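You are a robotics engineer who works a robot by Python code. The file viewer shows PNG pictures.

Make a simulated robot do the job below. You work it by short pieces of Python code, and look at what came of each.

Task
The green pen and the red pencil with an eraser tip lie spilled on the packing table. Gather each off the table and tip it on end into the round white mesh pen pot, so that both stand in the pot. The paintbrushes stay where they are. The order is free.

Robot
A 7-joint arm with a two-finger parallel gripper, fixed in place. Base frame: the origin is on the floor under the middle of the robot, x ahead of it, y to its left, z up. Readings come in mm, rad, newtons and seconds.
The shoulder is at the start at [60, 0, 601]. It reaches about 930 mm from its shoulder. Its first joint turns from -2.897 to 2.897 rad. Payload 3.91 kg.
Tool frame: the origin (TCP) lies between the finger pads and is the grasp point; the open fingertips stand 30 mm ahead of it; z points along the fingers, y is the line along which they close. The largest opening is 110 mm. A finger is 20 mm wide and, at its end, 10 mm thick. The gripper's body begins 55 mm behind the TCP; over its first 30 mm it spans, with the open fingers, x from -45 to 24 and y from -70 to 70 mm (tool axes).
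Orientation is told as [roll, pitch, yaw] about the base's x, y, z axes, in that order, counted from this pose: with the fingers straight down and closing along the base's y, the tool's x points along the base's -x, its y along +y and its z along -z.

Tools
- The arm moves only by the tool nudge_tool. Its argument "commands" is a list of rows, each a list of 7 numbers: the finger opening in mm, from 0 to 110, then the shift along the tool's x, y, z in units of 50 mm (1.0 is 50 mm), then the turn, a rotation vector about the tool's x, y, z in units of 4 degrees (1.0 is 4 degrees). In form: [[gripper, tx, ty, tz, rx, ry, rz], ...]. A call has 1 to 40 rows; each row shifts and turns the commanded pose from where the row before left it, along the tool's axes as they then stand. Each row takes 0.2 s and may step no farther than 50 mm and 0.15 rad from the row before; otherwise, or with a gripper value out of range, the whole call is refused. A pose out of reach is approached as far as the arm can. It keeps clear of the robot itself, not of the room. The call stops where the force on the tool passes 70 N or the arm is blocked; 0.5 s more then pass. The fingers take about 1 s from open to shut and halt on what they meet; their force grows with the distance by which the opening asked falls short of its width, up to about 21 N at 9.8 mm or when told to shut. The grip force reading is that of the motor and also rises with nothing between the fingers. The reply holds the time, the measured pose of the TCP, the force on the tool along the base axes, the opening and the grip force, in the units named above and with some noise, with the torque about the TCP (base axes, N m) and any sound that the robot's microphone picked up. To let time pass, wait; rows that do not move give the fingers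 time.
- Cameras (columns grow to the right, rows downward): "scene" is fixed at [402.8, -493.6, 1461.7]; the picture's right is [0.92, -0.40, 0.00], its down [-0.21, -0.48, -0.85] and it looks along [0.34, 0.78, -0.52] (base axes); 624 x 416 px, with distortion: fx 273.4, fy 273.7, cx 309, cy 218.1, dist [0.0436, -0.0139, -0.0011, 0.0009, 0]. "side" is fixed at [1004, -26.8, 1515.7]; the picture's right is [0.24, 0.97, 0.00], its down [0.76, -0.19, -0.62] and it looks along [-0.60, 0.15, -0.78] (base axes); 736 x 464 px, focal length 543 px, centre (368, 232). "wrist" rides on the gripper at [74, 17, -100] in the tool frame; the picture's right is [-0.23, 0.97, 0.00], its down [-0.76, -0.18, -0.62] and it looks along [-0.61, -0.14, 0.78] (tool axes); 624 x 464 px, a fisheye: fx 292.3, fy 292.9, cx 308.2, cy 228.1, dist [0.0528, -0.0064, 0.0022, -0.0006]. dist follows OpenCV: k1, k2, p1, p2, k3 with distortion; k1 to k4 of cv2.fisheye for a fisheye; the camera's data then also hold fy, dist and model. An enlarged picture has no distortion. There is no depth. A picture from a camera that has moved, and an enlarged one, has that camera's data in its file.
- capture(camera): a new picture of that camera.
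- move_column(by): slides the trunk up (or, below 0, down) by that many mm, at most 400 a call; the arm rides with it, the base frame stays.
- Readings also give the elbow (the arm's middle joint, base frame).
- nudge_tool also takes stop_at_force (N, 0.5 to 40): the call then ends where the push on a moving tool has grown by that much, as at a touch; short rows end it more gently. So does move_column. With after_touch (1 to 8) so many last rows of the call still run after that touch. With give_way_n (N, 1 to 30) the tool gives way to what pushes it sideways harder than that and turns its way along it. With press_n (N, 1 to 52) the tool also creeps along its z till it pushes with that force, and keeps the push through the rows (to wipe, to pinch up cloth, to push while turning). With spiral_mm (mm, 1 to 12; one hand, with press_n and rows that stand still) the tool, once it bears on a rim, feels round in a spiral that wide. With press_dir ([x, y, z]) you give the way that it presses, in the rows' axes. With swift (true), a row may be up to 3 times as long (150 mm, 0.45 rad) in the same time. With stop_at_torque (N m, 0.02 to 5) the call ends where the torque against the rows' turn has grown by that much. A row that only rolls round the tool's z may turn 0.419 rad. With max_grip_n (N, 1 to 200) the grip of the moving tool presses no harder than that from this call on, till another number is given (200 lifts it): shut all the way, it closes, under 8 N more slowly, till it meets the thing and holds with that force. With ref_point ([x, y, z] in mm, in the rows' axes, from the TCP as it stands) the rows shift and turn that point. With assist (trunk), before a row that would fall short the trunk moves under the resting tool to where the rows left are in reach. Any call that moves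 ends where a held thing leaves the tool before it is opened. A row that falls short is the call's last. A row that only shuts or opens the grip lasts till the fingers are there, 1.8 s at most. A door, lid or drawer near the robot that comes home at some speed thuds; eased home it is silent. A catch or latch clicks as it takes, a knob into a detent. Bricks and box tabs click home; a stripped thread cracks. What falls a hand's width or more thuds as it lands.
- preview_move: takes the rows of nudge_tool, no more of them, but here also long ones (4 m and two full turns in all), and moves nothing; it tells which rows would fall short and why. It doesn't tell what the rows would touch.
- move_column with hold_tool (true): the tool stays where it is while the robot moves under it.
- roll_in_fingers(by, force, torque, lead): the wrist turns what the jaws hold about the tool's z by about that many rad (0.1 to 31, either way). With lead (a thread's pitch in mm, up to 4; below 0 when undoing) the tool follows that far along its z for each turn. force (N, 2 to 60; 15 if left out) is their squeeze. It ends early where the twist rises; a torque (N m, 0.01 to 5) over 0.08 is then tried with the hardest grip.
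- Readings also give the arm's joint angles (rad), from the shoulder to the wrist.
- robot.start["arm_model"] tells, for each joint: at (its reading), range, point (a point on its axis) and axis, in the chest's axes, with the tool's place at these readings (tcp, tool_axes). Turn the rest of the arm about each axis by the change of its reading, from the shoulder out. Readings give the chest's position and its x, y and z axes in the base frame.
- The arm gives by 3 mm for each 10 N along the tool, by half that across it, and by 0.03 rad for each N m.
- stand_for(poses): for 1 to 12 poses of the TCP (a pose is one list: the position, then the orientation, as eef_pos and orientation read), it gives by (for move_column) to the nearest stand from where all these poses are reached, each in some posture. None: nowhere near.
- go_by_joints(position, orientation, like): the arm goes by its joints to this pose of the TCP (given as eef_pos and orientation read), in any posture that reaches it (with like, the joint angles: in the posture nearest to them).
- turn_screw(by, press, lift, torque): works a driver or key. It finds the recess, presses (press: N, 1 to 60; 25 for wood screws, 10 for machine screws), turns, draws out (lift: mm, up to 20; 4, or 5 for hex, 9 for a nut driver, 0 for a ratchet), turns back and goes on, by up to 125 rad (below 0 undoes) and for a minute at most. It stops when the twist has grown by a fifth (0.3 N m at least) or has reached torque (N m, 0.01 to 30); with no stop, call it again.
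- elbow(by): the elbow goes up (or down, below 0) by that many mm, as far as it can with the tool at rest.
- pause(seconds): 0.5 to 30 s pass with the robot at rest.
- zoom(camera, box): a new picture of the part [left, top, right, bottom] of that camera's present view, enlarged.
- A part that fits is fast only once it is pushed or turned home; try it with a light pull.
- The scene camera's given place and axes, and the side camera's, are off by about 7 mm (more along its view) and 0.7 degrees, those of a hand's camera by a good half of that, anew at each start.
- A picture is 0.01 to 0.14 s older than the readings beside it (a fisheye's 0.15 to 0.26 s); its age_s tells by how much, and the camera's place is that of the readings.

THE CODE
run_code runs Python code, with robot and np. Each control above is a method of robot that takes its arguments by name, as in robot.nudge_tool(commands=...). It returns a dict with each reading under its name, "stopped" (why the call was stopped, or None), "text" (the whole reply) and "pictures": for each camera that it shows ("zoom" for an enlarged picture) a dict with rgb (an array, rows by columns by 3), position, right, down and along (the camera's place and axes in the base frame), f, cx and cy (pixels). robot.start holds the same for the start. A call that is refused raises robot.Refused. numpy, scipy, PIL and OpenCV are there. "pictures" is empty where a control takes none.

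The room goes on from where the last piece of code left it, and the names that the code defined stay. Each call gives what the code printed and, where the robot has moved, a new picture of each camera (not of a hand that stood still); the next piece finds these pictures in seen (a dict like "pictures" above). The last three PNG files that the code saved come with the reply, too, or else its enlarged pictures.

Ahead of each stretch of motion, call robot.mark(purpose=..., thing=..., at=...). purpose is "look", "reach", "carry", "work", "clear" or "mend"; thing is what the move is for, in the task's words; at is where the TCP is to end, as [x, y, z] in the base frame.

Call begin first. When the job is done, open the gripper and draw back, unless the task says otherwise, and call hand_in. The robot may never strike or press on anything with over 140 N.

Request:
begin()

```text
The code runs in /workdir/runs/start0.
time: 0.0
eef_pos: [370.9, 171.9, 944.5]
orientation: [-0.004, -0.001, -0.001]
wrist_force: [-0.4, -0.2, -0.3]
torque: [0.01, 0.01, -0.02]
width: 110.1
finger_force: 0.1
joint angles: [-0.496, 0.042, 0.009, 1.105, 0.0, 1.995, 0.504]
elbow: [104.4, 22.3, 974.6]
trunk travel left (down, up): [-156.0, 34.0]
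chest position: [1.3, 0.4, 600.7]
chest axes: [[1.0, -0.0002, -0.001], [0.0002, 1.0, -0.0018], [0.001, 0.0018, 1.0]]
at 0 s; pictures: scene, wrist, side
```

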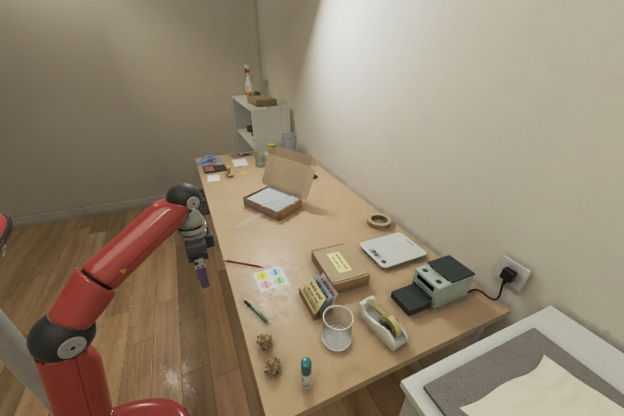

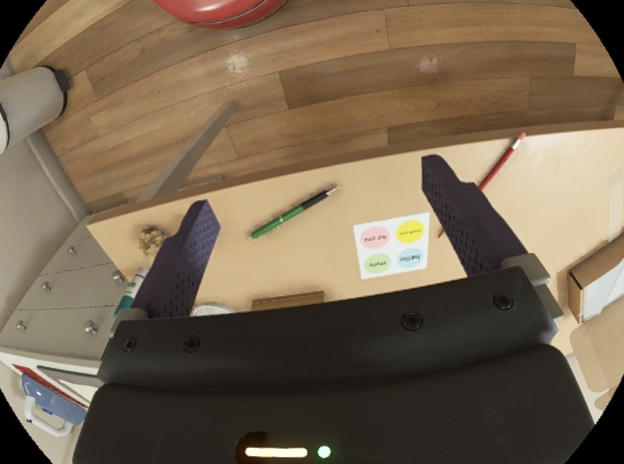

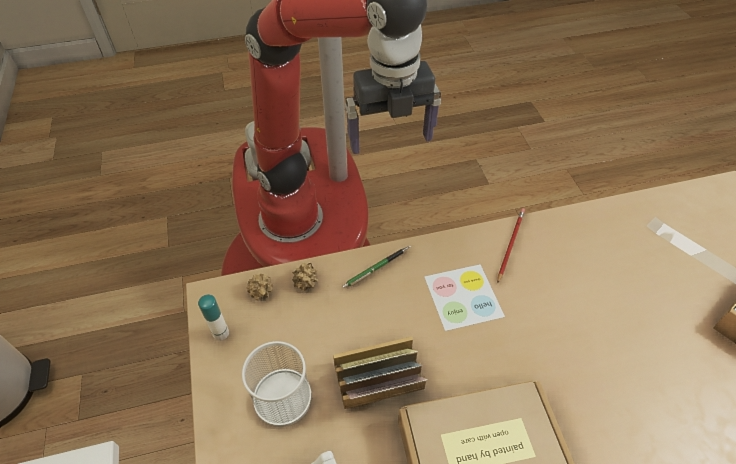

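```python
print(robot.start.keys())
print(robot.start['arm_model'])
for k,v in robot.start['pictures'].items():
    print(k,{a:b for a,b in v.items() if a!='rgb'})
z1=robot.zoom(camera='side',box=[330,225,430,305])
z2=robot.zoom(camera='side',box=[455,195,575,295])
z3=robot.zoom(camera='side',box=[215,325,345,435])
for z in (z1,z2,z3):
    print(z['text']); print({a:(b if a!='rgb' else b.shape) for a,b in z['pictures']['zoom'].items()})
```

```text
dict_keys(['stopped', 'text', 'time', 'eef_pos', 'orientation', 'wrist_force', 'torque', 'width', 'finger_force', 'joint angles', 'elbow', 'trunk travel left (down, up)', 'chest position', 'chest axes', 'pictures', 'arm_model'])
{'at': [-0.49585, 0.04224, 0.0082, 1.10462, 0.00017, 1.99421, 0.50423], 'range': [[-2.86234, 2.86234], [-1.46608, 2.05949], [-2.56563, 2.56563], [0.03491, 2.56563], [-2.86234, 2.86234], [-2.00713, 2.00713], [-3.00197, 3.00197]], 'point': [[59.6, -0.8, -167.2], [59.4, -1.1, 0.3], [63.5, 0.9, 112.5], [106.3, 24.1, 372.8], [180.8, 65.0, 453.1], [368.3, 168.3, 550.1], [368.3, 168.5, 480.1]], 'axis': [[0.001, 0.0018, -1.0], [-0.4758, 0.8796, 0.0012], [0.0362, 0.0183, 0.9992], [-0.4829, 0.8757, 0.0015], [0.7979, 0.4393, 0.4128], [-0.483, 0.8756, 0.0017], [0.0011, 0.0026, -1.0]], 'slides': [False, False, False, False, False, False, False], 'tcp': [368.5, 168.8, 345.1], 'tool_axes': [[-1.0, 0.0002, -0.0011], [0.0002, 1.0, 0.0026], [0.0011, 0.0026, -1.0]]}
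scene {'position': array([ 402.8, -493.6, 1461.7]), 'right': array([ 0.9158, -0.4016,  0.    ]), 'down': array([-0.2104, -0.4798, -0.8518]), 'along': array([ 0.3421,  0.7801, -0.5239]), 'f': 273.4, 'cx': 309.0, 'cy': 218.1, 'fy': 273.7, 'dist': array([ 0.0436, -0.0139, -0.0011,  0.0009,  0.    ]), 'model': 'radial', 'age_s': 0.038}
wrist {'position': array([ 295.6,  190. , 1044.4]), 'right': array([ 0.2264,  0.9741, -0.0013]), 'down': array([ 0.7621, -0.1764,  0.6229]), 'along': array([ 0.6065, -0.142 , -0.7823]), 'f': 292.3, 'cx': 308.2, 'cy': 228.1, 'fy': 292.9, 'dist': array([ 0.0528, -0.0064,  0.0022, -0.0006]), 'model': 'fisheye', 'age_s': 0.218}
side {'position': array([1004. ,  -26.8, 1515.7]), 'right': array([0.2447, 0.9696, 0.    ]), 'down': array([ 0.7583, -0.1914, -0.6232]), 'along': array([-0.6043,  0.1525, -0.7821]), 'f': 543.1, 'cx': 368.0, 'cy': 232.0, 'age_s': 0.099}
5.80 times; it has an f, cx and cy of its own
{'position': array([1004. ,  -26.8, 1515.7]), 'right': array([0.2447, 0.9696, 0.    ]), 'down': array([ 0.7583, -0.1914, -0.6232]), 'along': array([-0.6043,  0.1525, -0.7821]), 'f': 3150.2, 'cx': 298.4, 'cy': 40.6, 'age_s': 0.099, 'rgb': (464, 736, 3)}
4.64 times; it has an f, cx and cy of its own
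{'position': array([1004. ,  -26.8, 1515.7]), 'right': array([0.2447, 0.9696, 0.    ]), 'down': array([ 0.7583, -0.1914, -0.6232]), 'along': array([-0.6043,  0.1525, -0.7821]), 'f': 2520.1, 'cx': -314.1, 'cy': 171.7, 'age_s': 0.099, 'rgb': (464, 736, 3)}
4.22 times; it has an f, cx and cy of its own
{'position': array([1004. ,  -26.8, 1515.7]), 'right': array([0.2447, 0.9696, 0.    ]), 'down': array([ 0.7583, -0.1914, -0.6232]), 'along': array([-0.6043,  0.1525, -0.7821]), 'f': 2291.0, 'cx': 739.2, 'cy': -392.3, 'age_s': 0.099, 'rgb': (464, 736, 3)}
at 0 s; pictures: 002_zoom.png, 003_zoom.png, 004_zoom.png
```

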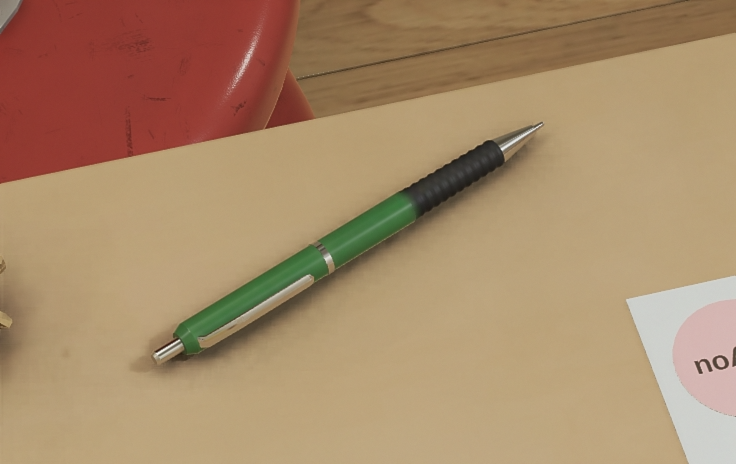

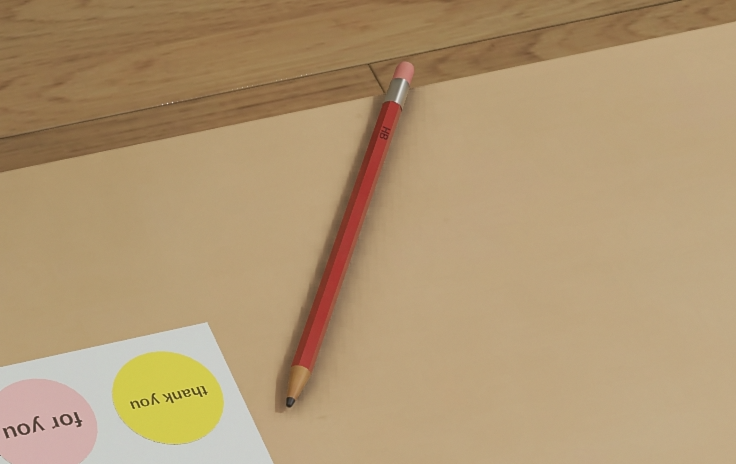

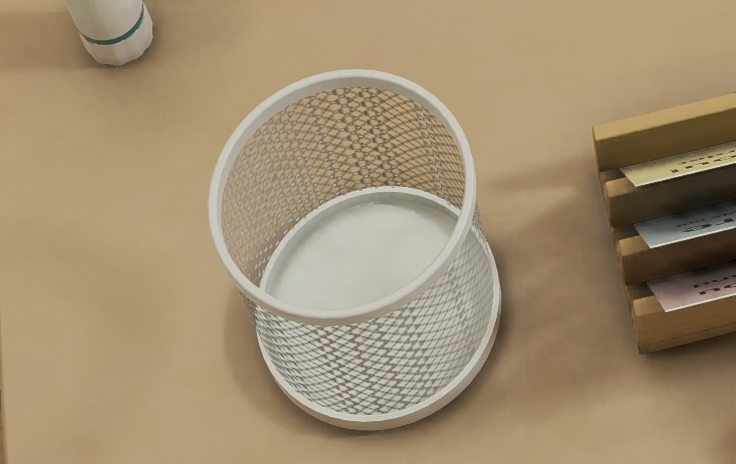

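```python
Z={'side_pen':z1['pictures']['zoom'],'side_pencil':z2['pictures']['zoom'],'side_pot':z3['pictures']['zoom']}
Z['scene_pen']=robot.zoom(camera='scene',box=[205,277,309,347])['pictures']['zoom']
Z['scene_pencil']=robot.zoom(camera='scene',box=[200,235,304,305])['pictures']['zoom']
Z['scene_pot']=robot.zoom(camera='scene',box=[285,293,389,363])['pictures']['zoom']
for k in Z: print(k,{a:(b if a!='rgb' else b.shape) for a,b in Z[k].items()})
```

```text
side_pen {'position': array([1004. ,  -26.8, 1515.7]), 'right': array([0.2447, 0.9696, 0.    ]), 'down': array([ 0.7583, -0.1914, -0.6232]), 'along': array([-0.6043,  0.1525, -0.7821]), 'f': 3150.2, 'cx': 298.4, 'cy': 40.6, 'age_s': 0.099, 'rgb': (464, 736, 3)}
side_pencil {'position': array([1004. ,  -26.8, 1515.7]), 'right': array([0.2447, 0.9696, 0.    ]), 'down': array([ 0.7583, -0.1914, -0.6232]), 'along': array([-0.6043,  0.1525, -0.7821]), 'f': 2520.1, 'cx': -314.1, 'cy': 171.7, 'age_s': 0.099, 'rgb': (464, 736, 3)}
side_pot {'position': array([1004. ,  -26.8, 1515.7]), 'right': array([0.2447, 0.9696, 0.    ]), 'down': array([ 0.7583, -0.1914, -0.6232]), 'along': array([-0.6043,  0.1525, -0.7821]), 'f': 2291.0, 'cx': 739.2, 'cy': -392.3, 'age_s': 0.099, 'rgb': (464, 736, 3)}
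scene_pen {'position': array([ 402.8, -493.6, 1461.7]), 'right': array([ 0.9158, -0.4016,  0.    ]), 'down': array([-0.2104, -0.4798, -0.8518]), 'along': array([ 0.3421,  0.7801, -0.5239]), 'f': 1632.6, 'cx': 620.6, 'cy': -349.3, 'age_s': 0.038, 'rgb': (414, 624, 3)}
scene_pencil {'position': array([ 402.8, -493.6, 1461.7]), 'right': array([ 0.9158, -0.4016,  0.    ]), 'down': array([-0.2104, -0.4798, -0.8518]), 'along': array([ 0.3421,  0.7801, -0.5239]), 'f': 1623.0, 'cx': 648.5, 'cy': -100.1, 'age_s': 0.038, 'rgb': (414, 624, 3)}
scene_pot {'position': array([ 402.8, -493.6, 1461.7]), 'right': array([ 0.9158, -0.4016,  0.    ]), 'down': array([-0.2104, -0.4798, -0.8518]), 'along': array([ 0.3421,  0.7801, -0.5239]), 'f': 1640.4, 'cx': 145.6, 'cy': -446.5, 'age_s': 0.038, 'rgb': (414, 624, 3)}
at 0 s; pictures: 005_zoom.png, 006_zoom.png, 007_zoom.png
```

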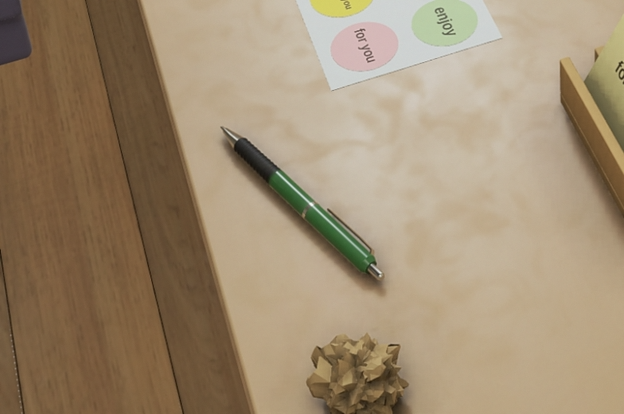

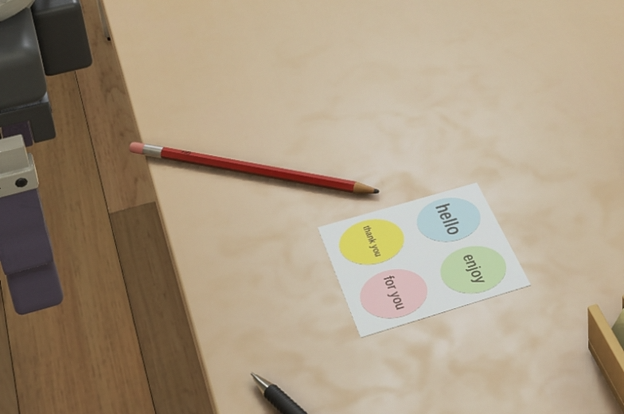

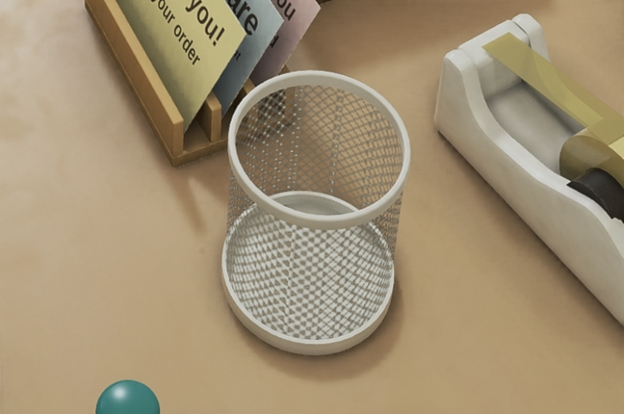

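```python
Z['wrist_pen']=robot.zoom(camera='wrist',box=[235,168,355,258])['pictures']['zoom']
Z['wrist_pencil']=robot.zoom(camera='wrist',box=[400,120,570,248])['pictures']['zoom']
Z['wrist_st']=robot.zoom(camera='wrist',box=[335,200,455,290])['pictures']['zoom']
for k in ['wrist_pen','wrist_pencil','wrist_st']: print(k,{a:(b if a!='rgb' else b.shape) for a,b in Z[k].items()})
```

```text
wrist_pen {'position': array([ 295.6,  190. , 1044.4]), 'right': array([ 0.2264,  0.9741, -0.0013]), 'down': array([ 0.7621, -0.1764,  0.6229]), 'along': array([ 0.6065, -0.142 , -0.7823]), 'f': 1481.1, 'cx': 382.3, 'cy': 391.3, 'age_s': 0.218, 'rgb': (624, 624, 3)}
wrist_pencil {'position': array([ 295.6,  190. , 1044.4]), 'right': array([ 0.2264,  0.9741, -0.0013]), 'down': array([ 0.7621, -0.1764,  0.6229]), 'along': array([ 0.6065, -0.142 , -0.7823]), 'f': 681.7, 'cx': -220.7, 'cy': 455.5, 'age_s': 0.218, 'rgb': (624, 624, 3)}
wrist_st {'position': array([ 295.6,  190. , 1044.4]), 'right': array([ 0.2264,  0.9741, -0.0013]), 'down': array([ 0.7621, -0.1764,  0.6229]), 'along': array([ 0.6065, -0.142 , -0.7823]), 'f': 1366.6, 'cx': -126.0, 'cy': 224.8, 'age_s': 0.218, 'rgb': (624, 624, 3)}
at 0 s; pictures: 008_zoom.png, 009_zoom.png, 010_zoom.png
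```

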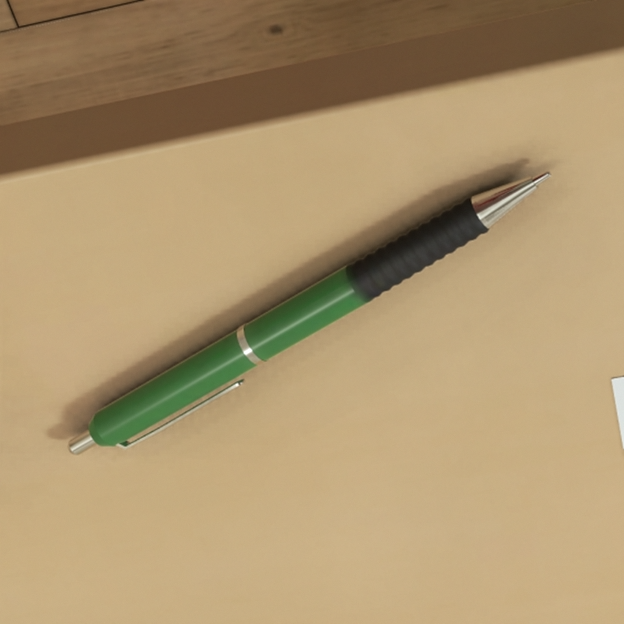

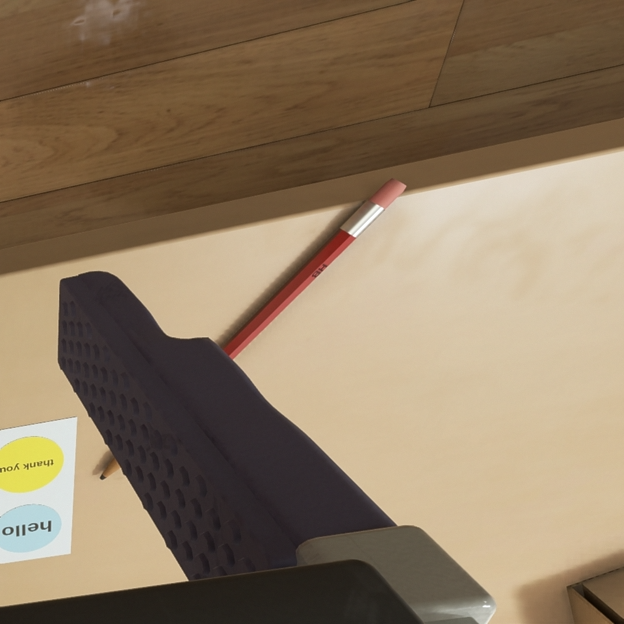

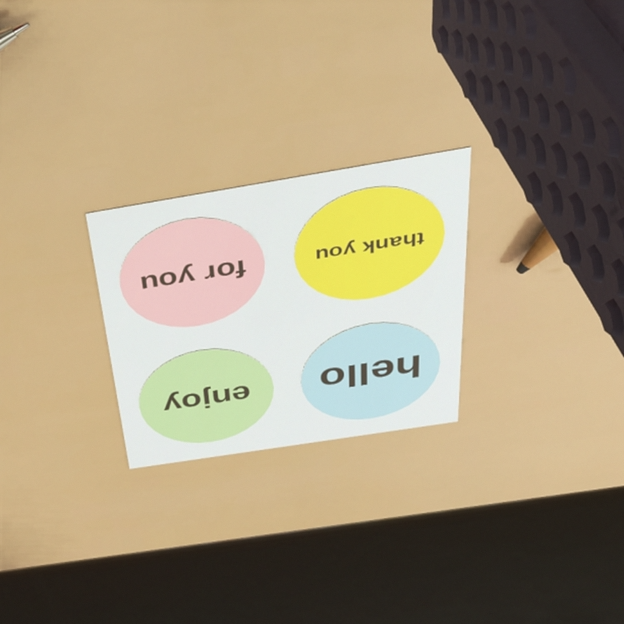

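```python
def ray(P,uv):
    d=P['along']+P['right']*(uv[0]-P['cx'])/P['f']+P['down']*(uv[1]-P['cy'])/P.get('fy',P['f'])
    return np.array(P['position'],float),d/np.linalg.norm(d)
def tri(obs):
    A=np.zeros((3,3));b=np.zeros(3);R=[]
    for k,uv in obs:
        o,d=ray(Z[k],uv);M=np.eye(3)-np.outer(d,d);A+=M;b+=M@o;R.append((o,M))
    p=np.linalg.solve(A,b)
    return p.round(1),[round(float(np.linalg.norm(M@(p-o))),1) for o,M in R]
def onz(k,uv,z):
    o,d=ray(Z[k],uv);return (o+d*(z-o[2])/d[2]).round(1)
def proj(P,p):
    q=np.array(p,float)-P['position']
    return np.array([P['cx']+P['f']*(q@P['right'])/(q@P['along']),P['cy']+P.get('fy',P['f'])*(q@P['down'])/(q@P['along'])])
OBS={
'pen_tip':[('side_pen',(543,123)),('scene_pen',(221,127)),('wrist_pen',(550,173))],
'pen_end':[('side_pen',(155,359)),('scene_pen',(381,276)),('wrist_pen',(72,448))],
'pen_ring':[('side_pen',(322,258)),('scene_pen',(307,209)),('wrist_pen',(249,344))],
'pcl_tip':[('side_pencil',(288,407)),('scene_pencil',(379,191)),('wrist_st',(519,271))],
'pcl_end':[('side_pencil',(407,64)),('scene_pencil',(129,147)),('wrist_pencil',(399,184))],
's_foryou':[('side_pen',(627,299)),('scene_pencil',(361,336)),('wrist_st',(86,213))],
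's_thank':[('side_pencil',(207,323)),('scene_pencil',(318,227)),('wrist_st',(471,147))],
's_hello':[('scene_pencil',(477,183)),('wrist_st',(457,421))],
's_enjoy':[('scene_pencil',(530,285)),('wrist_st',(130,468))],
}
for k,o in OBS.items(): print(k,tri(o), tri(o[:2])[0], tri(o[-2:])[0])
Z['side_fing']=robot.zoom(camera='side',box=[325,75,455,165])['pictures']['zoom']
Z['scene_fing']=robot.zoom(camera='scene',box=[150,225,254,295])['pictures']['zoom']
Z['side_st']=robot.zoom(camera='side',box=[405,255,525,335])['pictures']['zoom']
```

```text
pen_tip (array([461.6, 186.5, 753.5]), [2.1, 7.2, 6.2]) [456.2 189.8 744.7] [459.6 185.4 757.2]
pen_end (array([515.1,  54.3, 753.1]), [2.4, 6.4, 5.3]) [511.   56.  745.6] [513.2  54.6 755.8]
pen_ring (array([492.1, 109.2, 754.2]), [3.5, 7.5, 5.5]) [487.3 112.5 744.9] [489.  108.6 759. ]
pcl_tip (array([569.5, 306.1, 753.8]), [3.3, 7.3, 5.9]) [565.4 311.8 743. ] [564.2 301.6 760.8]
pcl_end (array([430. , 414.2, 755.3]), [3.0, 9.3, 7.4]) [422.3 423.2 742.6] [424.4 398.4 771.2]
s_foryou (array([526.1, 192.6, 749.7]), [2.5, 6.7, 5.6]) [521.8 196.  740.7] [523.2 191.2 754. ]
s_thank (array([525.9, 292.9, 750.3]), [3.0, 7.4, 6.1]) [521.1 298.2 739.8] [521.5 288.7 757.1]
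s_hello (array([625.4, 288.5, 756.6]), [5.7, 5.7]) [625.4 288.5 756.6] [625.4 288.5 756.6]
s_enjoy (array([626.8, 190.9, 754.2]), [5.8, 5.8]) [626.8 190.9 754.2] [626.8 190.9 754.2]
at 0 s; pictures: 011_zoom.png, 012_zoom.png, 013_zoom.png
```

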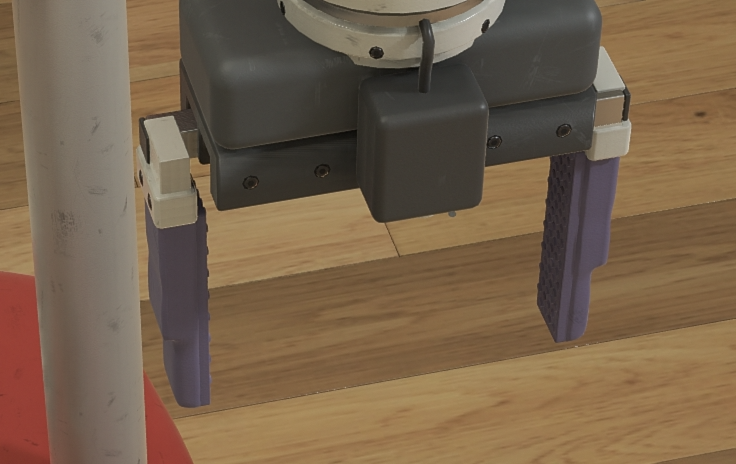

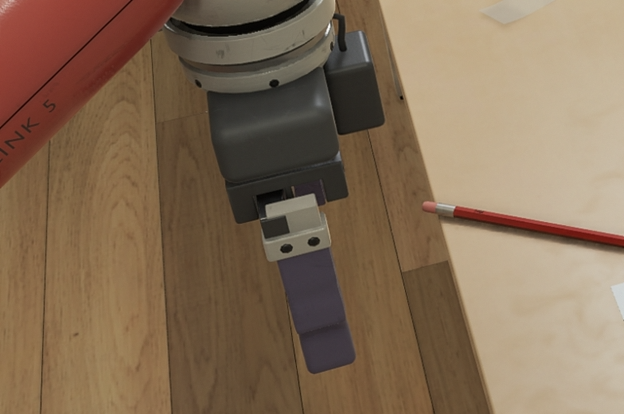

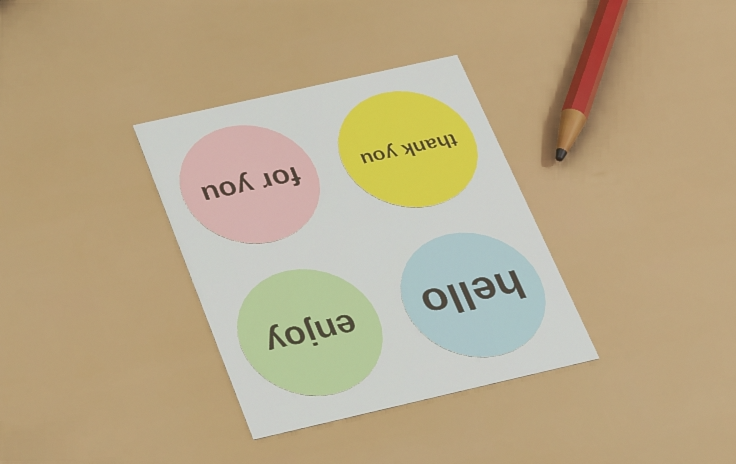

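```python
Z['scene_far']=robot.zoom(camera='scene',box=[190,120,310,200])['pictures']['zoom']
Z['scene_near']=robot.zoom(camera='scene',box=[225,265,425,416])['pictures']['zoom']
Z['side_near']=robot.zoom(camera='side',box=[170,245,450,435])['pictures']['zoom']
```

```text
at 0 s; pictures: 014_zoom.png, 015_zoom.png, 016_zoom.png
```

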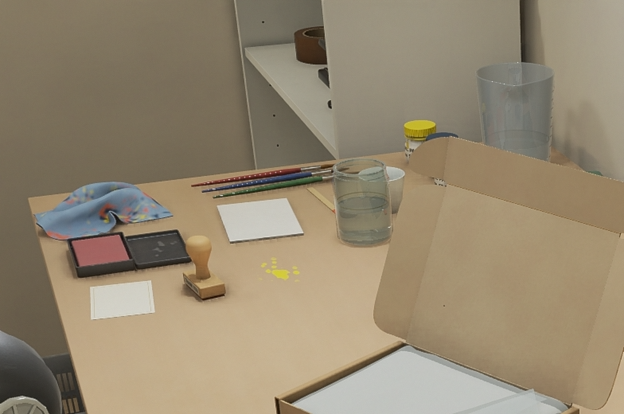

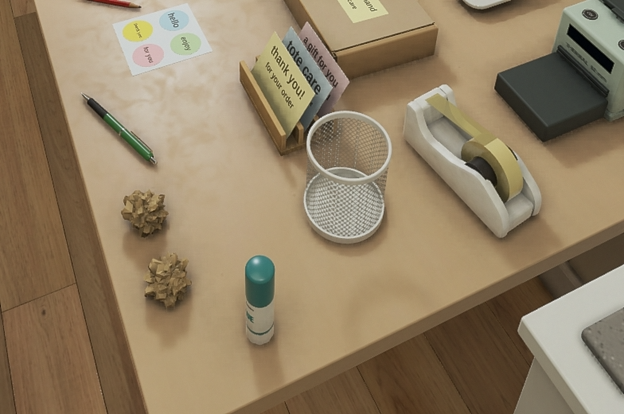

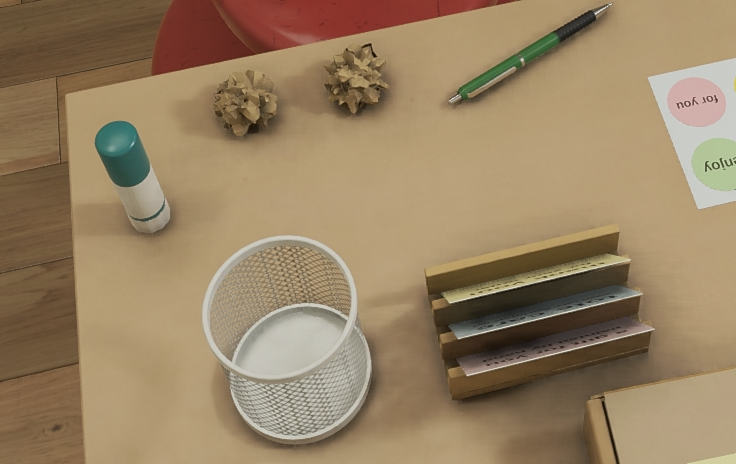

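```python
from scipy.spatial.transform import Rotation as Rot
import cv2
from PIL import Image
R0=np.diag([-1.,1.,-1.])
def Rof(o): return Rot.from_euler('xyz',o).as_matrix()@R0
def oof(R): return Rot.from_matrix(R@R0.T).as_euler('xyz')
p0=np.array(robot.start['eef_pos']);Rs=Rof(robot.start['orientation'])
Z['wrist_fl']=robot.zoom(camera='wrist',box=[140,180,260,300])['pictures']['zoom']
Z['wrist_fr']=robot.zoom(camera='wrist',box=[390,135,510,255])['pictures']['zoom']
def draw(P,pts,col=(0,255,0),img=None):
    im=P['rgb'].copy() if img is None else img
    for p in pts:
        u=proj(P,p)
        if abs(u).max()<5000: cv2.circle(im,(int(round(u[0])),int(round(u[1]))),2,col,-1)
    return im
fp=[p0+Rs@np.array([x,y,z]) for x in(-10,10) for y in(-65,-55,55,65) for z in (30,0)]
a=draw(Z['wrist_fl'],fp);b=draw(Z['wrist_fr'],fp)
Image.fromarray(np.hstack([a,b])).save('a.png')
Image.fromarray(draw(Z['side_fing'],fp)).save('b.png')
Image.fromarray(draw(Z['scene_fing'],fp)).save('c.png')
```

```text
at 0 s; pictures: a.png, b.png, c.png
```

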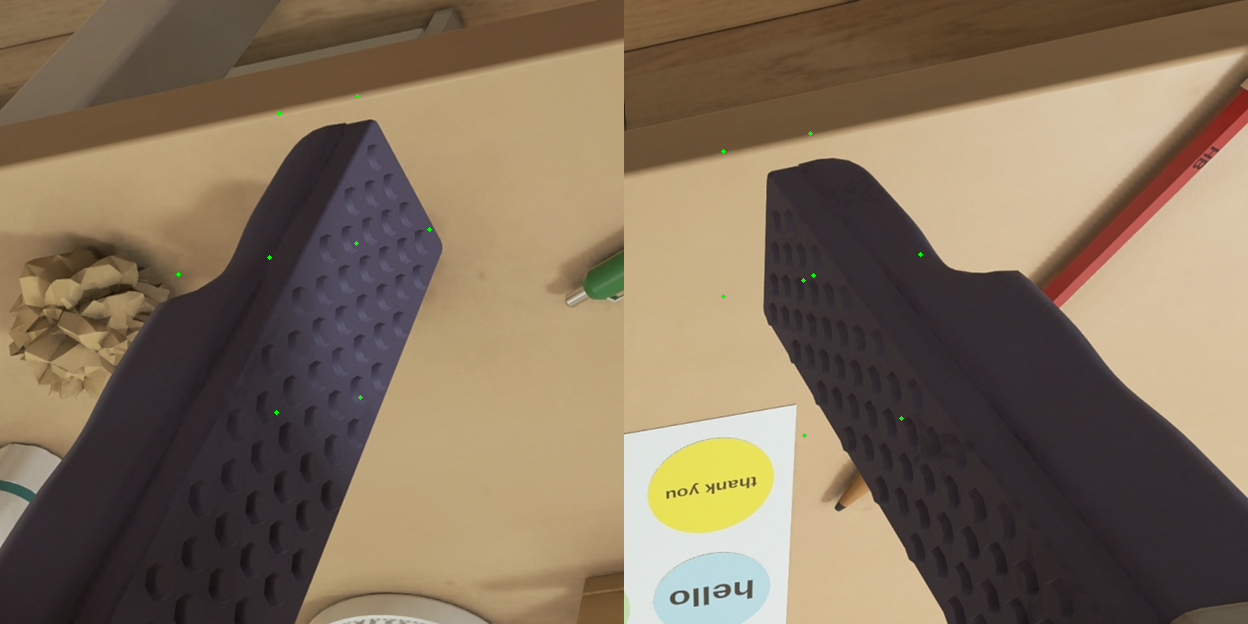

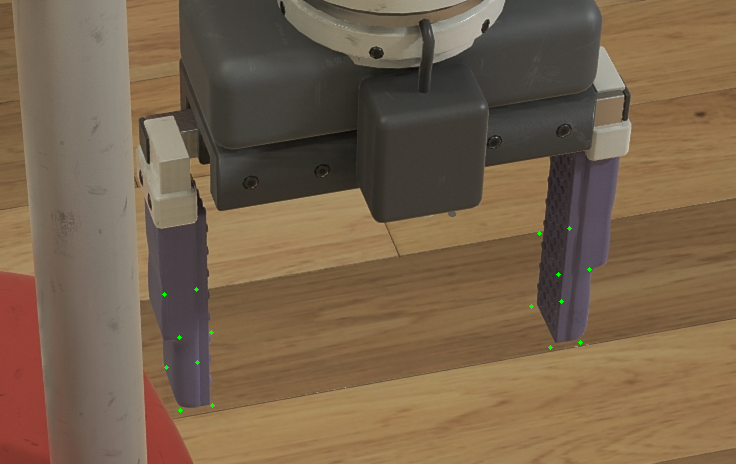

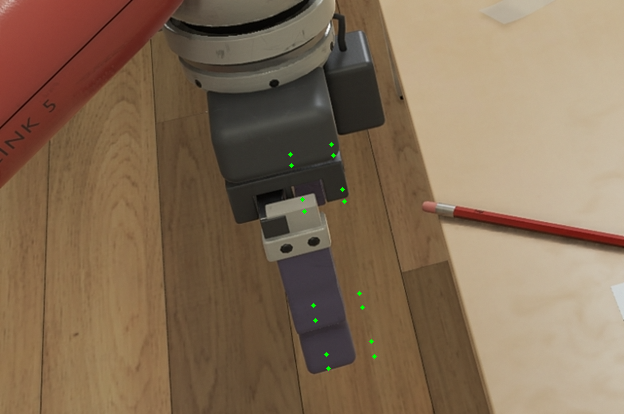

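```python
from scipy.optimize import least_squares
for k in Z:
    if k.startswith('wrist'): Z[k]['tp']=p0; Z[k]['tR']=Rs
OBS['s_foryou'][0]=('side_st',(133,125));OBS['s_thank'][0]=('side_st',(457,55))
OBS['s_hello']=[('side_st',(599,358))]+OBS['s_hello'][-2:]
OBS['s_enjoy']=[('side_st',(253,439))]+OBS['s_enjoy'][-2:]
OBS['glue_top']=[('side_near',(116,134)),('scene_near',(259,263))]
OBS['card_y']=[('side_near',(447,303)),('scene_near',(315,92))]
FING=[('wrist_fl',(374,117),(10,-1,30)),('wrist_fl',(445,246),(-10,-1,30)),
      ('wrist_fr',(767-624,170),(10,1,30)),('wrist_fr',(763-624,313),(-10,1,30)),
      ('side_fing',(210,406),(-10,-1,30)),('side_fing',(556,343),(-10,1,30)),('side_fing',(537,305),(10,1,30))]
CI={'side':0,'scene':1,'wrist':2}
def corr(P,cam,x):
    c=x[6*CI[cam]:6*CI[cam]+6]
    B=np.array([P['right'],P['down'],P['along']]).T
    B2=B@Rot.from_rotvec(np.radians(c[3:])).as_matrix()
    Q=dict(P);Q['position']=P['position']+B@c[:3];Q['right'],Q['down'],Q['along']=B2.T
    return Q
def C(k,x=None): return corr(Z[k],k.split('_')[0],X if x is None else x)
def bundle(names,extra=None):
    x0=np.r_[np.zeros(18),56,750,np.concatenate([tri(OBS[n])[0] for n in names])]
    def res(x):
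        r=[]
        for cam,s in (('side',1),('scene',1),('wrist',.55)):
            c=x[6*CI[cam]:6*CI[cam]+6]
            r+=list(c[:3]/(np.array([4,4,7])*s))+list(c[3:]/(0.45*s))
        r.append((x[18]-55.7)/0.7)
        for k,uv,t in FING:
            P=C(k,x);p=p0+Rs@np.array([t[0],t[1]*x[18],t[2]])
            sc=np.linalg.norm(p-P['position'])/P['f']
            r+=list((proj(P,p)-uv)*sc/(0.5 if 'wrist' in k else 0.8))
        P=C('scene_fing',x);p=p0+Rs@np.array([0,-63.5,29.5])
        r+=list((proj(P,p)-(332,369))*0.5/1.2)
        for i,n in enumerate(names):
            p=x[20+3*i:23+3*i]
            for k,uv in OBS[n]:
                P=C(k,x);sc=((p-P['position'])@P['along'])/P['f']
                r+=list((proj(P,p)-uv)*sc/(1.5 if n in('glue_top','card_y') else 0.6))
            if n.startswith('s_'): r.append((p[2]-x[19]-0.3)/0.2)
        if extra: r+=extra(x)
        return np.array(r)
    s=least_squares(res,x0,loss='soft_l1',f_scale=2)
    cov=np.linalg.inv(s.jac.T@s.jac);sd=np.sqrt(np.diag(cov))
    print('cost',s.cost,'n',len(s.fun),'max',abs(s.fun).max())
    print(s.x[:18].reshape(3,6).round(2),'half',s.x[18].round(2),'table',s.x[19].round(1),sd[19].round(1))
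    PT={n:s.x[20+3*i:23+3*i] for i,n in enumerate(names)}
    for i,n in enumerate(names): print(n,PT[n].round(1),sd[20+3*i:23+3*i].round(1))
    return s.x,PT
X,PT=bundle(list(OBS))
```

```text
cost 14.64447228732838 n 101 max 2.152015208020711
[[ 0.85 -0.24  2.15  0.01 -0.12  0.19]
 [ 0.82  0.55  1.77  0.22  0.48 -0.  ]
 [-3.   -2.42  1.17 -0.02 -0.14 -0.21]] half 56.13 table 749.9 1.3
pen_tip [464.5 184.4 754.4] [0.8 0.7 1.3]
pen_end [517.5  52.5 754.5] [1.  1.  1.3]
pen_ring [494.7 107.2 755.5] [1.  0.9 1.3]
pcl_tip [572.9 304.  753.6] [1.3 1.2 1.5]
pcl_end [433.7 411.8 755.1] [1.  1.6 1.6]
s_foryou [529.  190.3 750.2] [1.1 0.8 1.3]
s_thank [529.1 290.7 750.2] [1.1 1.1 1.3]
s_hello [634.5 290.5 750.2] [1.6 1.2 1.4]
s_enjoy [634.1 190.1 750.2] [1.5 1.  1.3]
glue_top [ 551.7 -150.5  850. ] [1.8 2.1 2.4]
card_y [690.2  15.5 824.7] [2.  1.9 2.5]
at 0 s; pictures: none, as the robot has not moved
```

```python
def rayc(k,uv): return ray(C(k),uv)
def onzc(k,uv,z):
    o,d=rayc(k,uv);return (o+d*(z-o[2])/d[2])
def tric(obs):
    A=np.zeros((3,3));b=np.zeros(3);R=[]
    for k,uv in obs:
        o,d=rayc(k,uv);M=np.eye(3)-np.outer(d,d);A+=M;b+=M@o;R.append((o,M))
    p=np.linalg.solve(A,b)
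    return p.round(1),[round(float(np.linalg.norm(M@(p-o))),1) for o,M in R]
rim={'side_pot':[(355,73),(213,208),(471,188),(330,315),(255,112),(440,105),(243,283),(430,275)],
     'scene_pot':[(312,73),(231,143),(407,155),(325,218),(255,93),(380,95),(255,190),(385,196)]}
def f(x):
    return [np.linalg.norm(onzc(k,uv,x[2])[:2]-x[:2])-x[3] for k in rim for uv in rim[k]]
s=least_squares(f,[660,-80,850,42]);print(s.x,np.round(s.fun,1));POT=s.x
th=np.linspace(0,2*np.pi,40)
def circ(c,r,z): return [np.array([c[0]+r*np.cos(t),c[1]+r*np.sin(t),z]) for t in th]
ims=[]
for k in rim:
    im=draw(C(k),circ(POT,POT[3],POT[2]));im=draw(C(k),circ(POT,POT[3]+1.5,750),(255,0,0),im);ims.append(im[:414] if im.shape[0]==414 else im[30:444])
Image.fromarray(np.hstack(ims)).save('a.png')
print('cards',tric([('side_near',(630,260)),('scene_near',(275,32))]),tric([('side_near',(467,374)),('scene_near',(350,82))]),tric([('side_near',(654,328)),('scene_near',(307,22))]))
print('rack front',tric([('side_near',(426,270)),('scene_near',(280,134))]),tric([('side_near',(617,226)),('scene_near',(240,62))]))
print('bows',tric([('side_near',(356,78)),('scene_near',(145,212))]),tric([('side_near',(245,102)),('scene_near',(167,280))]))
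# pen features
u=(PT['pen_end']-PT['pen_tip']);L=np.linalg.norm(u);u/=L;print('pen',L,u)
for n,uv in dict(cone=(480,214),grip_end=(358,283),ring=(249,344),clip0=(243,381),clip1=(120,447)).items():
    print(n,(onzc('wrist_pen',uv,756 if 'clip' not in n else 760)-PT['pen_tip'])@u)
print('pen dia',np.hypot(261-242,361-325)/Z['wrist_pen']['f']*((PT['pen_ring']-Z['wrist_pen']['position'])@Z['wrist_pen']['along']))
v=(PT['pcl_tip']-PT['pcl_end']);L2=np.linalg.norm(v);v/=L2;print('pcl',L2,v)
print('edge',onzc('side_near',(67,95),750),onzc('side_pencil',(0,171),750),onzc('side_pencil',(735,22),750))
```

```text
[679.95560763 -73.47036149 846.8874409   39.78855271] [ 0.5 -0.5  0.4 -0.4  0.6  0.8 -0.2  0.4 -0.7 -0.3  0.2  0.3 -1.5  1.
 -0.1 -0.4]
cards (array([690. , 121.2, 821.7]), [0.7, 0.7]) (array([732.4,  16.1, 822.4]), [1.2, 1.2]) (array([732.3, 121.4, 821.9]), [1.1, 1.1])
rack front (array([647.4,  10.8, 783.1]), [0.8, 0.8]) (array([648. , 129.2, 781.7]), [0.3, 0.3])
bows (array([488.7,  -5.8, 763.5]), [0.4, 0.4]) (array([487.9, -81.3, 761.8]), [0.1, 0.1])
pen 142.11001820579432 [ 3.72844217e-01 -9.27893900e-01  3.15349271e-04]
cone 17.926176403962177
grip_end 51.43621506741788
ring 83.3411981469157
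clip0 89.3553731265057
clip1 127.88162886880377
pen dia 9.852937186728067
pcl 176.04817252924624 [ 0.79062629 -0.61223424 -0.00890555]
edge [ 443.75587612 -199.72963095  750.        ] [441.5636543  239.51399112 750.        ] [442.27905441 553.37232861 750.        ]
at 0 s; pictures: a.png
```

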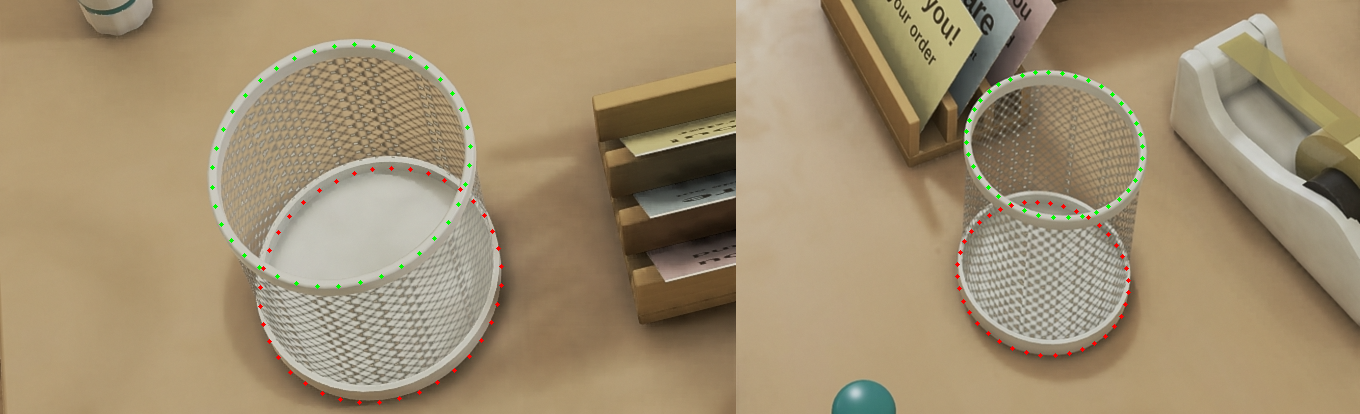

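```python
from scipy.interpolate import PchipInterpolator
AM=robot.start['arm_model']
def Rht(head,tilt):
    # heading (deg) of tool -x when upright; tilt (deg) of the fingers from straight down toward that heading
    return Rot.from_euler('z',head,degrees=True).as_matrix()@Rot.from_euler('y',-tilt,degrees=True).as_matrix()@R0
def rows_from(p,R,poses,grips):
    rows=[]
    grips=np.broadcast_to(grips,(len(poses),))
    for (q,Q),g in zip(poses,grips):
        t=R.T@(q-p)/50; r=np.degrees(Rot.from_matrix(R.T@Q).as_rotvec())/4
        rows.append([float(g)]+[float(a) for a in t]+[float(a) for a in r]);p,R=q,Q
    return rows
def lim(rows):
    a=np.array(rows);return len(rows),(np.linalg.norm(a[:,1:4],axis=1).max()*50).round(1),np.radians(np.linalg.norm(a[:,4:],axis=1).max()*4).round(3)
def ss(t): t=np.clip(t,0,1);return t*t*(3-2*t)
def slerp(Ra,Rb,s): return Ra@Rot.from_rotvec(s*Rot.from_matrix(Ra.T@Rb).as_rotvec()).as_matrix()
last=robot.start
def cur(): return np.array(last['eef_pos'],float),Rof(last['orientation'])
hpen=np.degrees(np.arctan2(u[1],u[0]));hpcl=np.degrees(np.arctan2(v[1],v[0]))
Gpen=PT['pen_tip']+111*u;Gpcl=PT['pcl_end']+128*v
print(hpen,hpcl,Gpen,Gpcl)
def tcp_from_G(G,R): return np.array(G,float)-26*R[:,2]
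key=[(np.r_[Gpen[:2],830],Rht(hpen,0)),(np.r_[Gpen[:2],781],Rht(hpen,0)),(np.r_[Gpen[:2],820],Rht(hpen,0))]
R=Rht(-45,75);key+=[(tcp_from_G([700,-93,975],R),R),(tcp_from_G([690,-83,860],R),R),(tcp_from_G([640,-33,900],R),R)]
key+=[(np.r_[Gpcl[:2],830],Rht(hpcl,0)),(np.r_[Gpcl[:2],781],Rht(hpcl,0)),(np.r_[Gpcl[:2],810],Rht(hpcl,0))]
R=Rht(-15,75);key+=[(tcp_from_G([700,-80,995],R),R),(tcp_from_G([690,-76,880],R),R)]
p,R=cur()
r=robot.preview_move(commands=rows_from(p,R,key,40));print(r)
```

```text
-68.1088640289947 -37.752988343239 [505.85412253  81.35871364 754.46954773] [534.88299395 333.39143826 754.00722438]
{'stopped': None, 'text': 'would fall short: row 7 (row 7: joint 6 at its end (1 is at the shoulder); short by 7.0 mm and 0.017 rad; another posture of the arm reaches the last pose; with assist the robot looks for a place from which the rows are in reach)', 'would fall short': 'row 7 (row 7: joint 6 at its end (1 is at the shoulder); short by 7.0 mm and 0.017 rad; another posture of the arm reaches the last pose; with assist the robot looks for a place from which the rows are in reach)', 'pictures': {}}
at 0 s; pictures: scene, wrist, side
```

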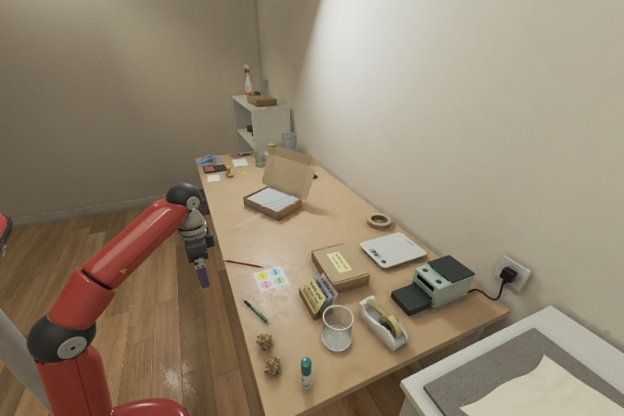

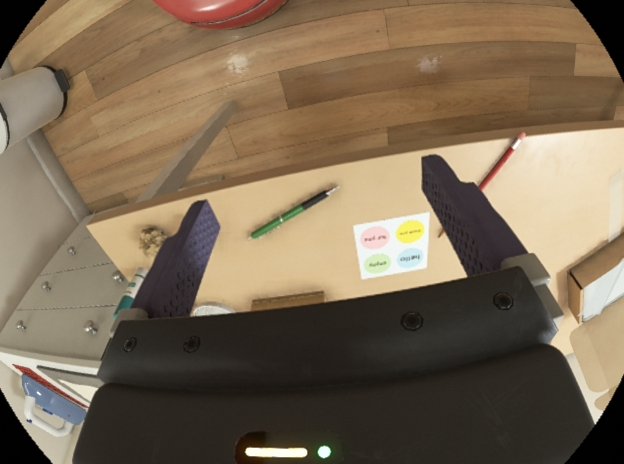

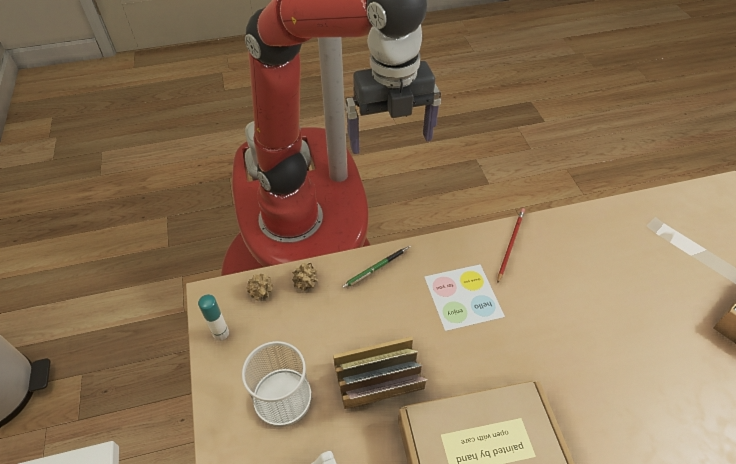

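```python
def go(poses,grips,start=None,check=True,**kw):
    global last,cmd
    p,R=cur() if start is None else start
    rows=rows_from(p,R,poses,grips);print('rows',lim(rows))
    if check:
        pv=robot.preview_move(commands=rows);print(pv['text'])
        if 'row ' in str(pv.get('would fall short','')): raise RuntimeError('short')
    last=robot.nudge_tool(commands=rows,**kw);cmd=poses[-1]
    print(last['text'])
    p,R=cur();print('err',(p-cmd[0]).round(1),np.degrees(Rot.from_matrix(R@cmd[1].T).as_rotvec()).round(2))
    return last
p,R=cur();Rg=Rht(hpen,0);pe=np.r_[Gpen[:2],815]
N=14;poses=[];gr=[]
for i in range(1,N+1):
    t=i/N;s=ss(t)
    c1=p+np.array([60,-40,-25]);c2=pe+np.array([0,0,55])
    q=(1-s)**3*p+3*(1-s)**2*s*c1+3*(1-s)*s*s*c2+s**3*pe
    poses.append((q,slerp(R,Rg,ss(t*N/13))));gr.append(36)
robot.mark(purpose='reach',thing='green pen',at=[float(Gpen[0]),float(Gpen[1]),781])
go(poses,gr)
```

```text
rows (14, np.float64(25.3), np.float64(0.137))
every row is in reach
time: 4.0
eef_pos: [504.4, 81.0, 816.1]
orientation: [0.0, 0.001, -1.185]
wrist_force: [0.2, -0.2, -1.5]
torque: [-0.03, 0.0, 0.01]
width: 36.1
finger_force: 0.1
joint angles: [-0.342, 0.192, -0.202, 1.319, 0.04, 1.634, 1.328]
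elbow: [162.8, 29.1, 958.5]
joints allow a turn about the tool's z of: [1.745, -4.363]
trunk travel left (down, up): [-156.0, 34.0]
chest position: [1.7, 0.2, 600.7]
chest axes: [[1.0, 0.0, -0.0017], [0.0, 1.0, -0.0015], [0.0017, 0.0015, 1.0]]
err [-1.5 -0.4  1.1] [0.05 0.02 0.21]
at 4 s; pictures: scene, wrist, side
```

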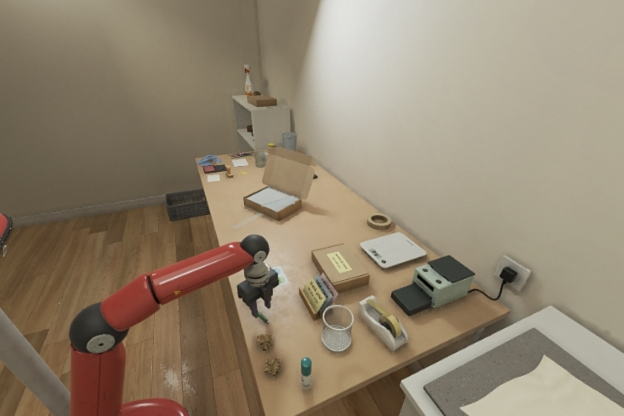

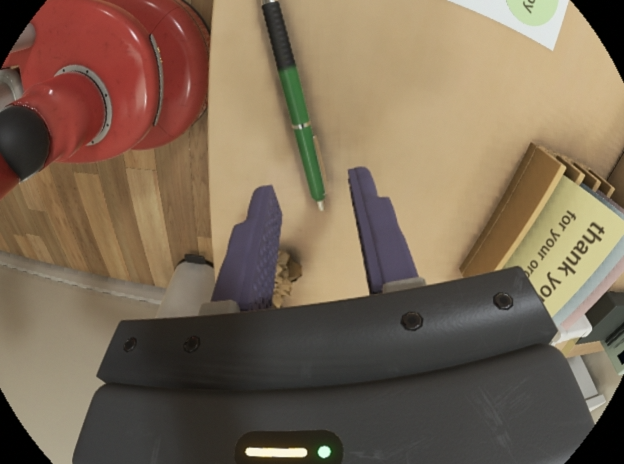

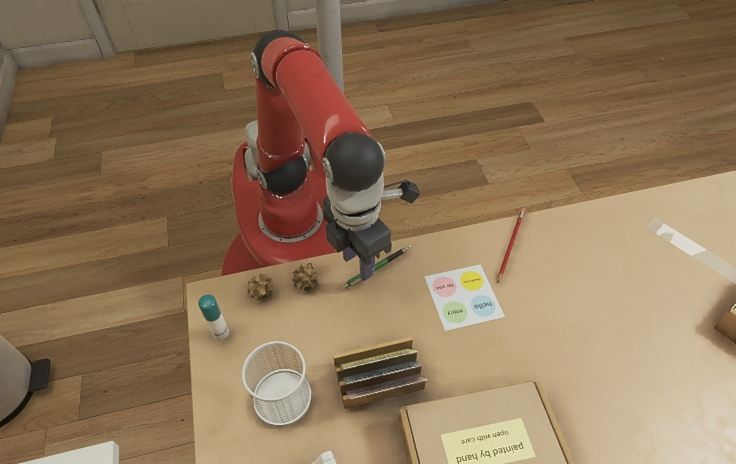

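```python
Z['wrist_p2']=robot.zoom(camera='wrist',box=[230,55,400,225])['pictures']['zoom']
Z['wrist_s2']=robot.zoom(camera='wrist',box=[490,0,594,80])['pictures']['zoom']
Z['side_h2']=robot.zoom(camera='side',box=[290,170,470,300])['pictures']['zoom']
p,R=cur()
fp=[p+R@np.array([x,y,30]) for x in(-10,10) for y in(-19.1,19.1)]
a=draw(C('wrist_p2'),fp);a=draw(C('wrist_p2'),list(PT.values()),(255,0,0),a)
b=draw(C('wrist_s2'),list(PT.values()),(255,0,0))
Image.fromarray(np.hstack([a,b])).save('a.png')
a=draw(C('side_h2'),fp+[p+R@np.array([74,17,-100])]);Image.fromarray(a).save('b.png')
```

```text
at 4 s; pictures: a.png, b.png
```

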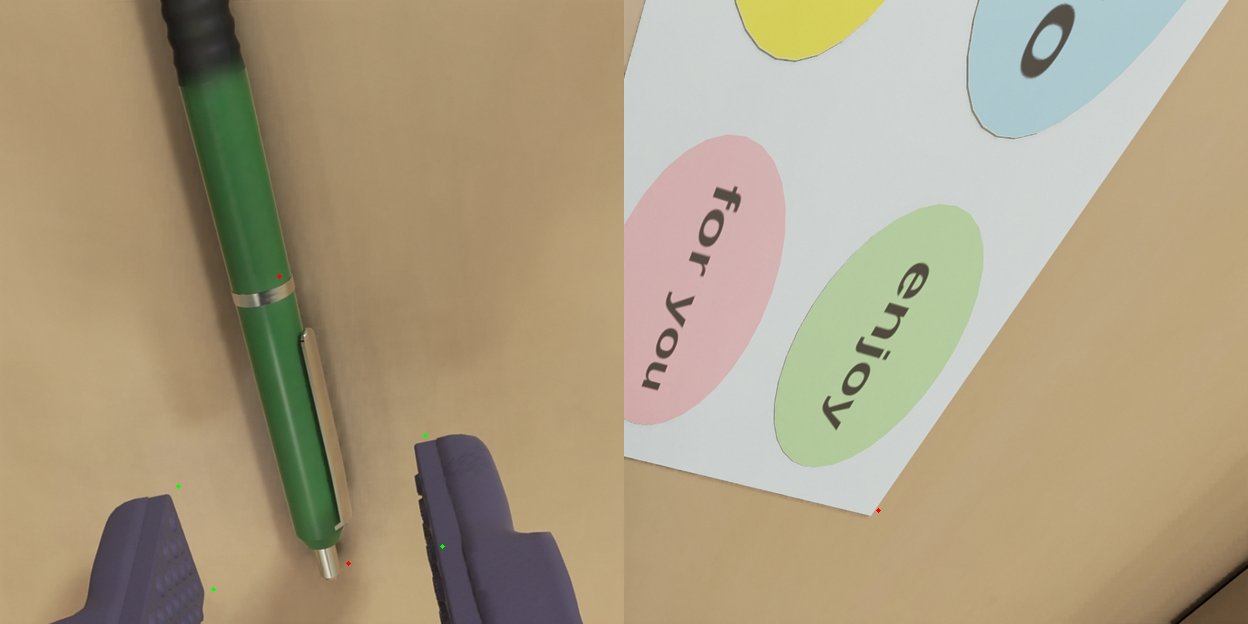

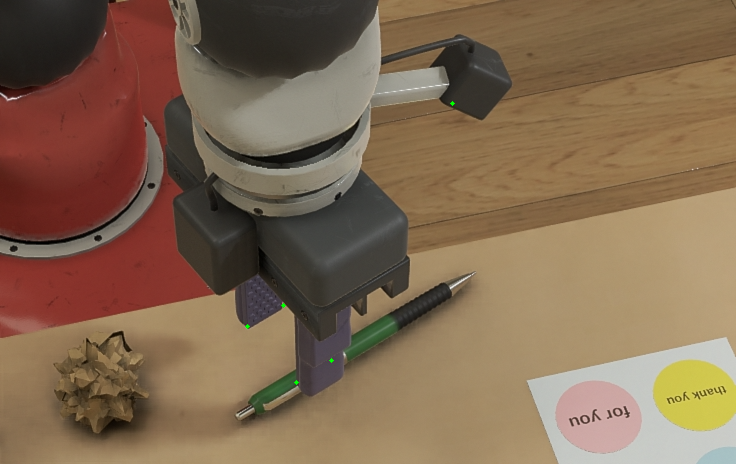

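```python
p1,R1=cur()
for i in range(4):
    c=robot.capture(camera='wrist');P=c['pictures']['wrist'];print(P['position'],P['along'],c.get('eef_pos'),R1.T@(P['position']-p1))
print(Z['wrist_p2']['position'],Z['wrist_s2']['position'])
print(Rs.T@(Z['wrist_pen']['position']-p0))
B0=np.array([Z['wrist_pen'][k] for k in('right','down','along')]).T;B1=np.array([P[k] for k in('right','down','along')]).T
print(Rs.T@B0,R1.T@B1)
```

```text
[491.6 156.1 915.3] [ 0.0978 -0.615  -0.7824] None [ 74.49584529  16.4007205  -99.12555373]
[491.6 156.1 915.3] [ 0.0978 -0.615  -0.7824] None [ 74.49584529  16.4007205  -99.12555373]
[491.6 156.1 915.3] [ 0.0978 -0.615  -0.7824] None [ 74.49584529  16.4007205  -99.12555373]
[491.6 156.1 915.3] [ 0.0978 -0.615  -0.7824] None [ 74.49584529  16.4007205  -99.12555373]
[491.6 156.1 915.3] [491.6 156.1 915.3]
[  75.2181247    17.62464676 -100.04656687]
[[-0.22542437 -0.76289854 -0.60585909]
 [ 0.97432422 -0.17812495 -0.13826068]
 [-0.00237188 -0.62142989  0.78346556]] [[-2.25484823e-01 -7.61738047e-01 -6.07380877e-01]
 [ 9.74259878e-01 -1.76119167e-01 -1.40811078e-01]
 [ 2.74515352e-04 -6.23462050e-01  7.81793010e-01]]
at 4 s; pictures: none, as the robot has not moved
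```

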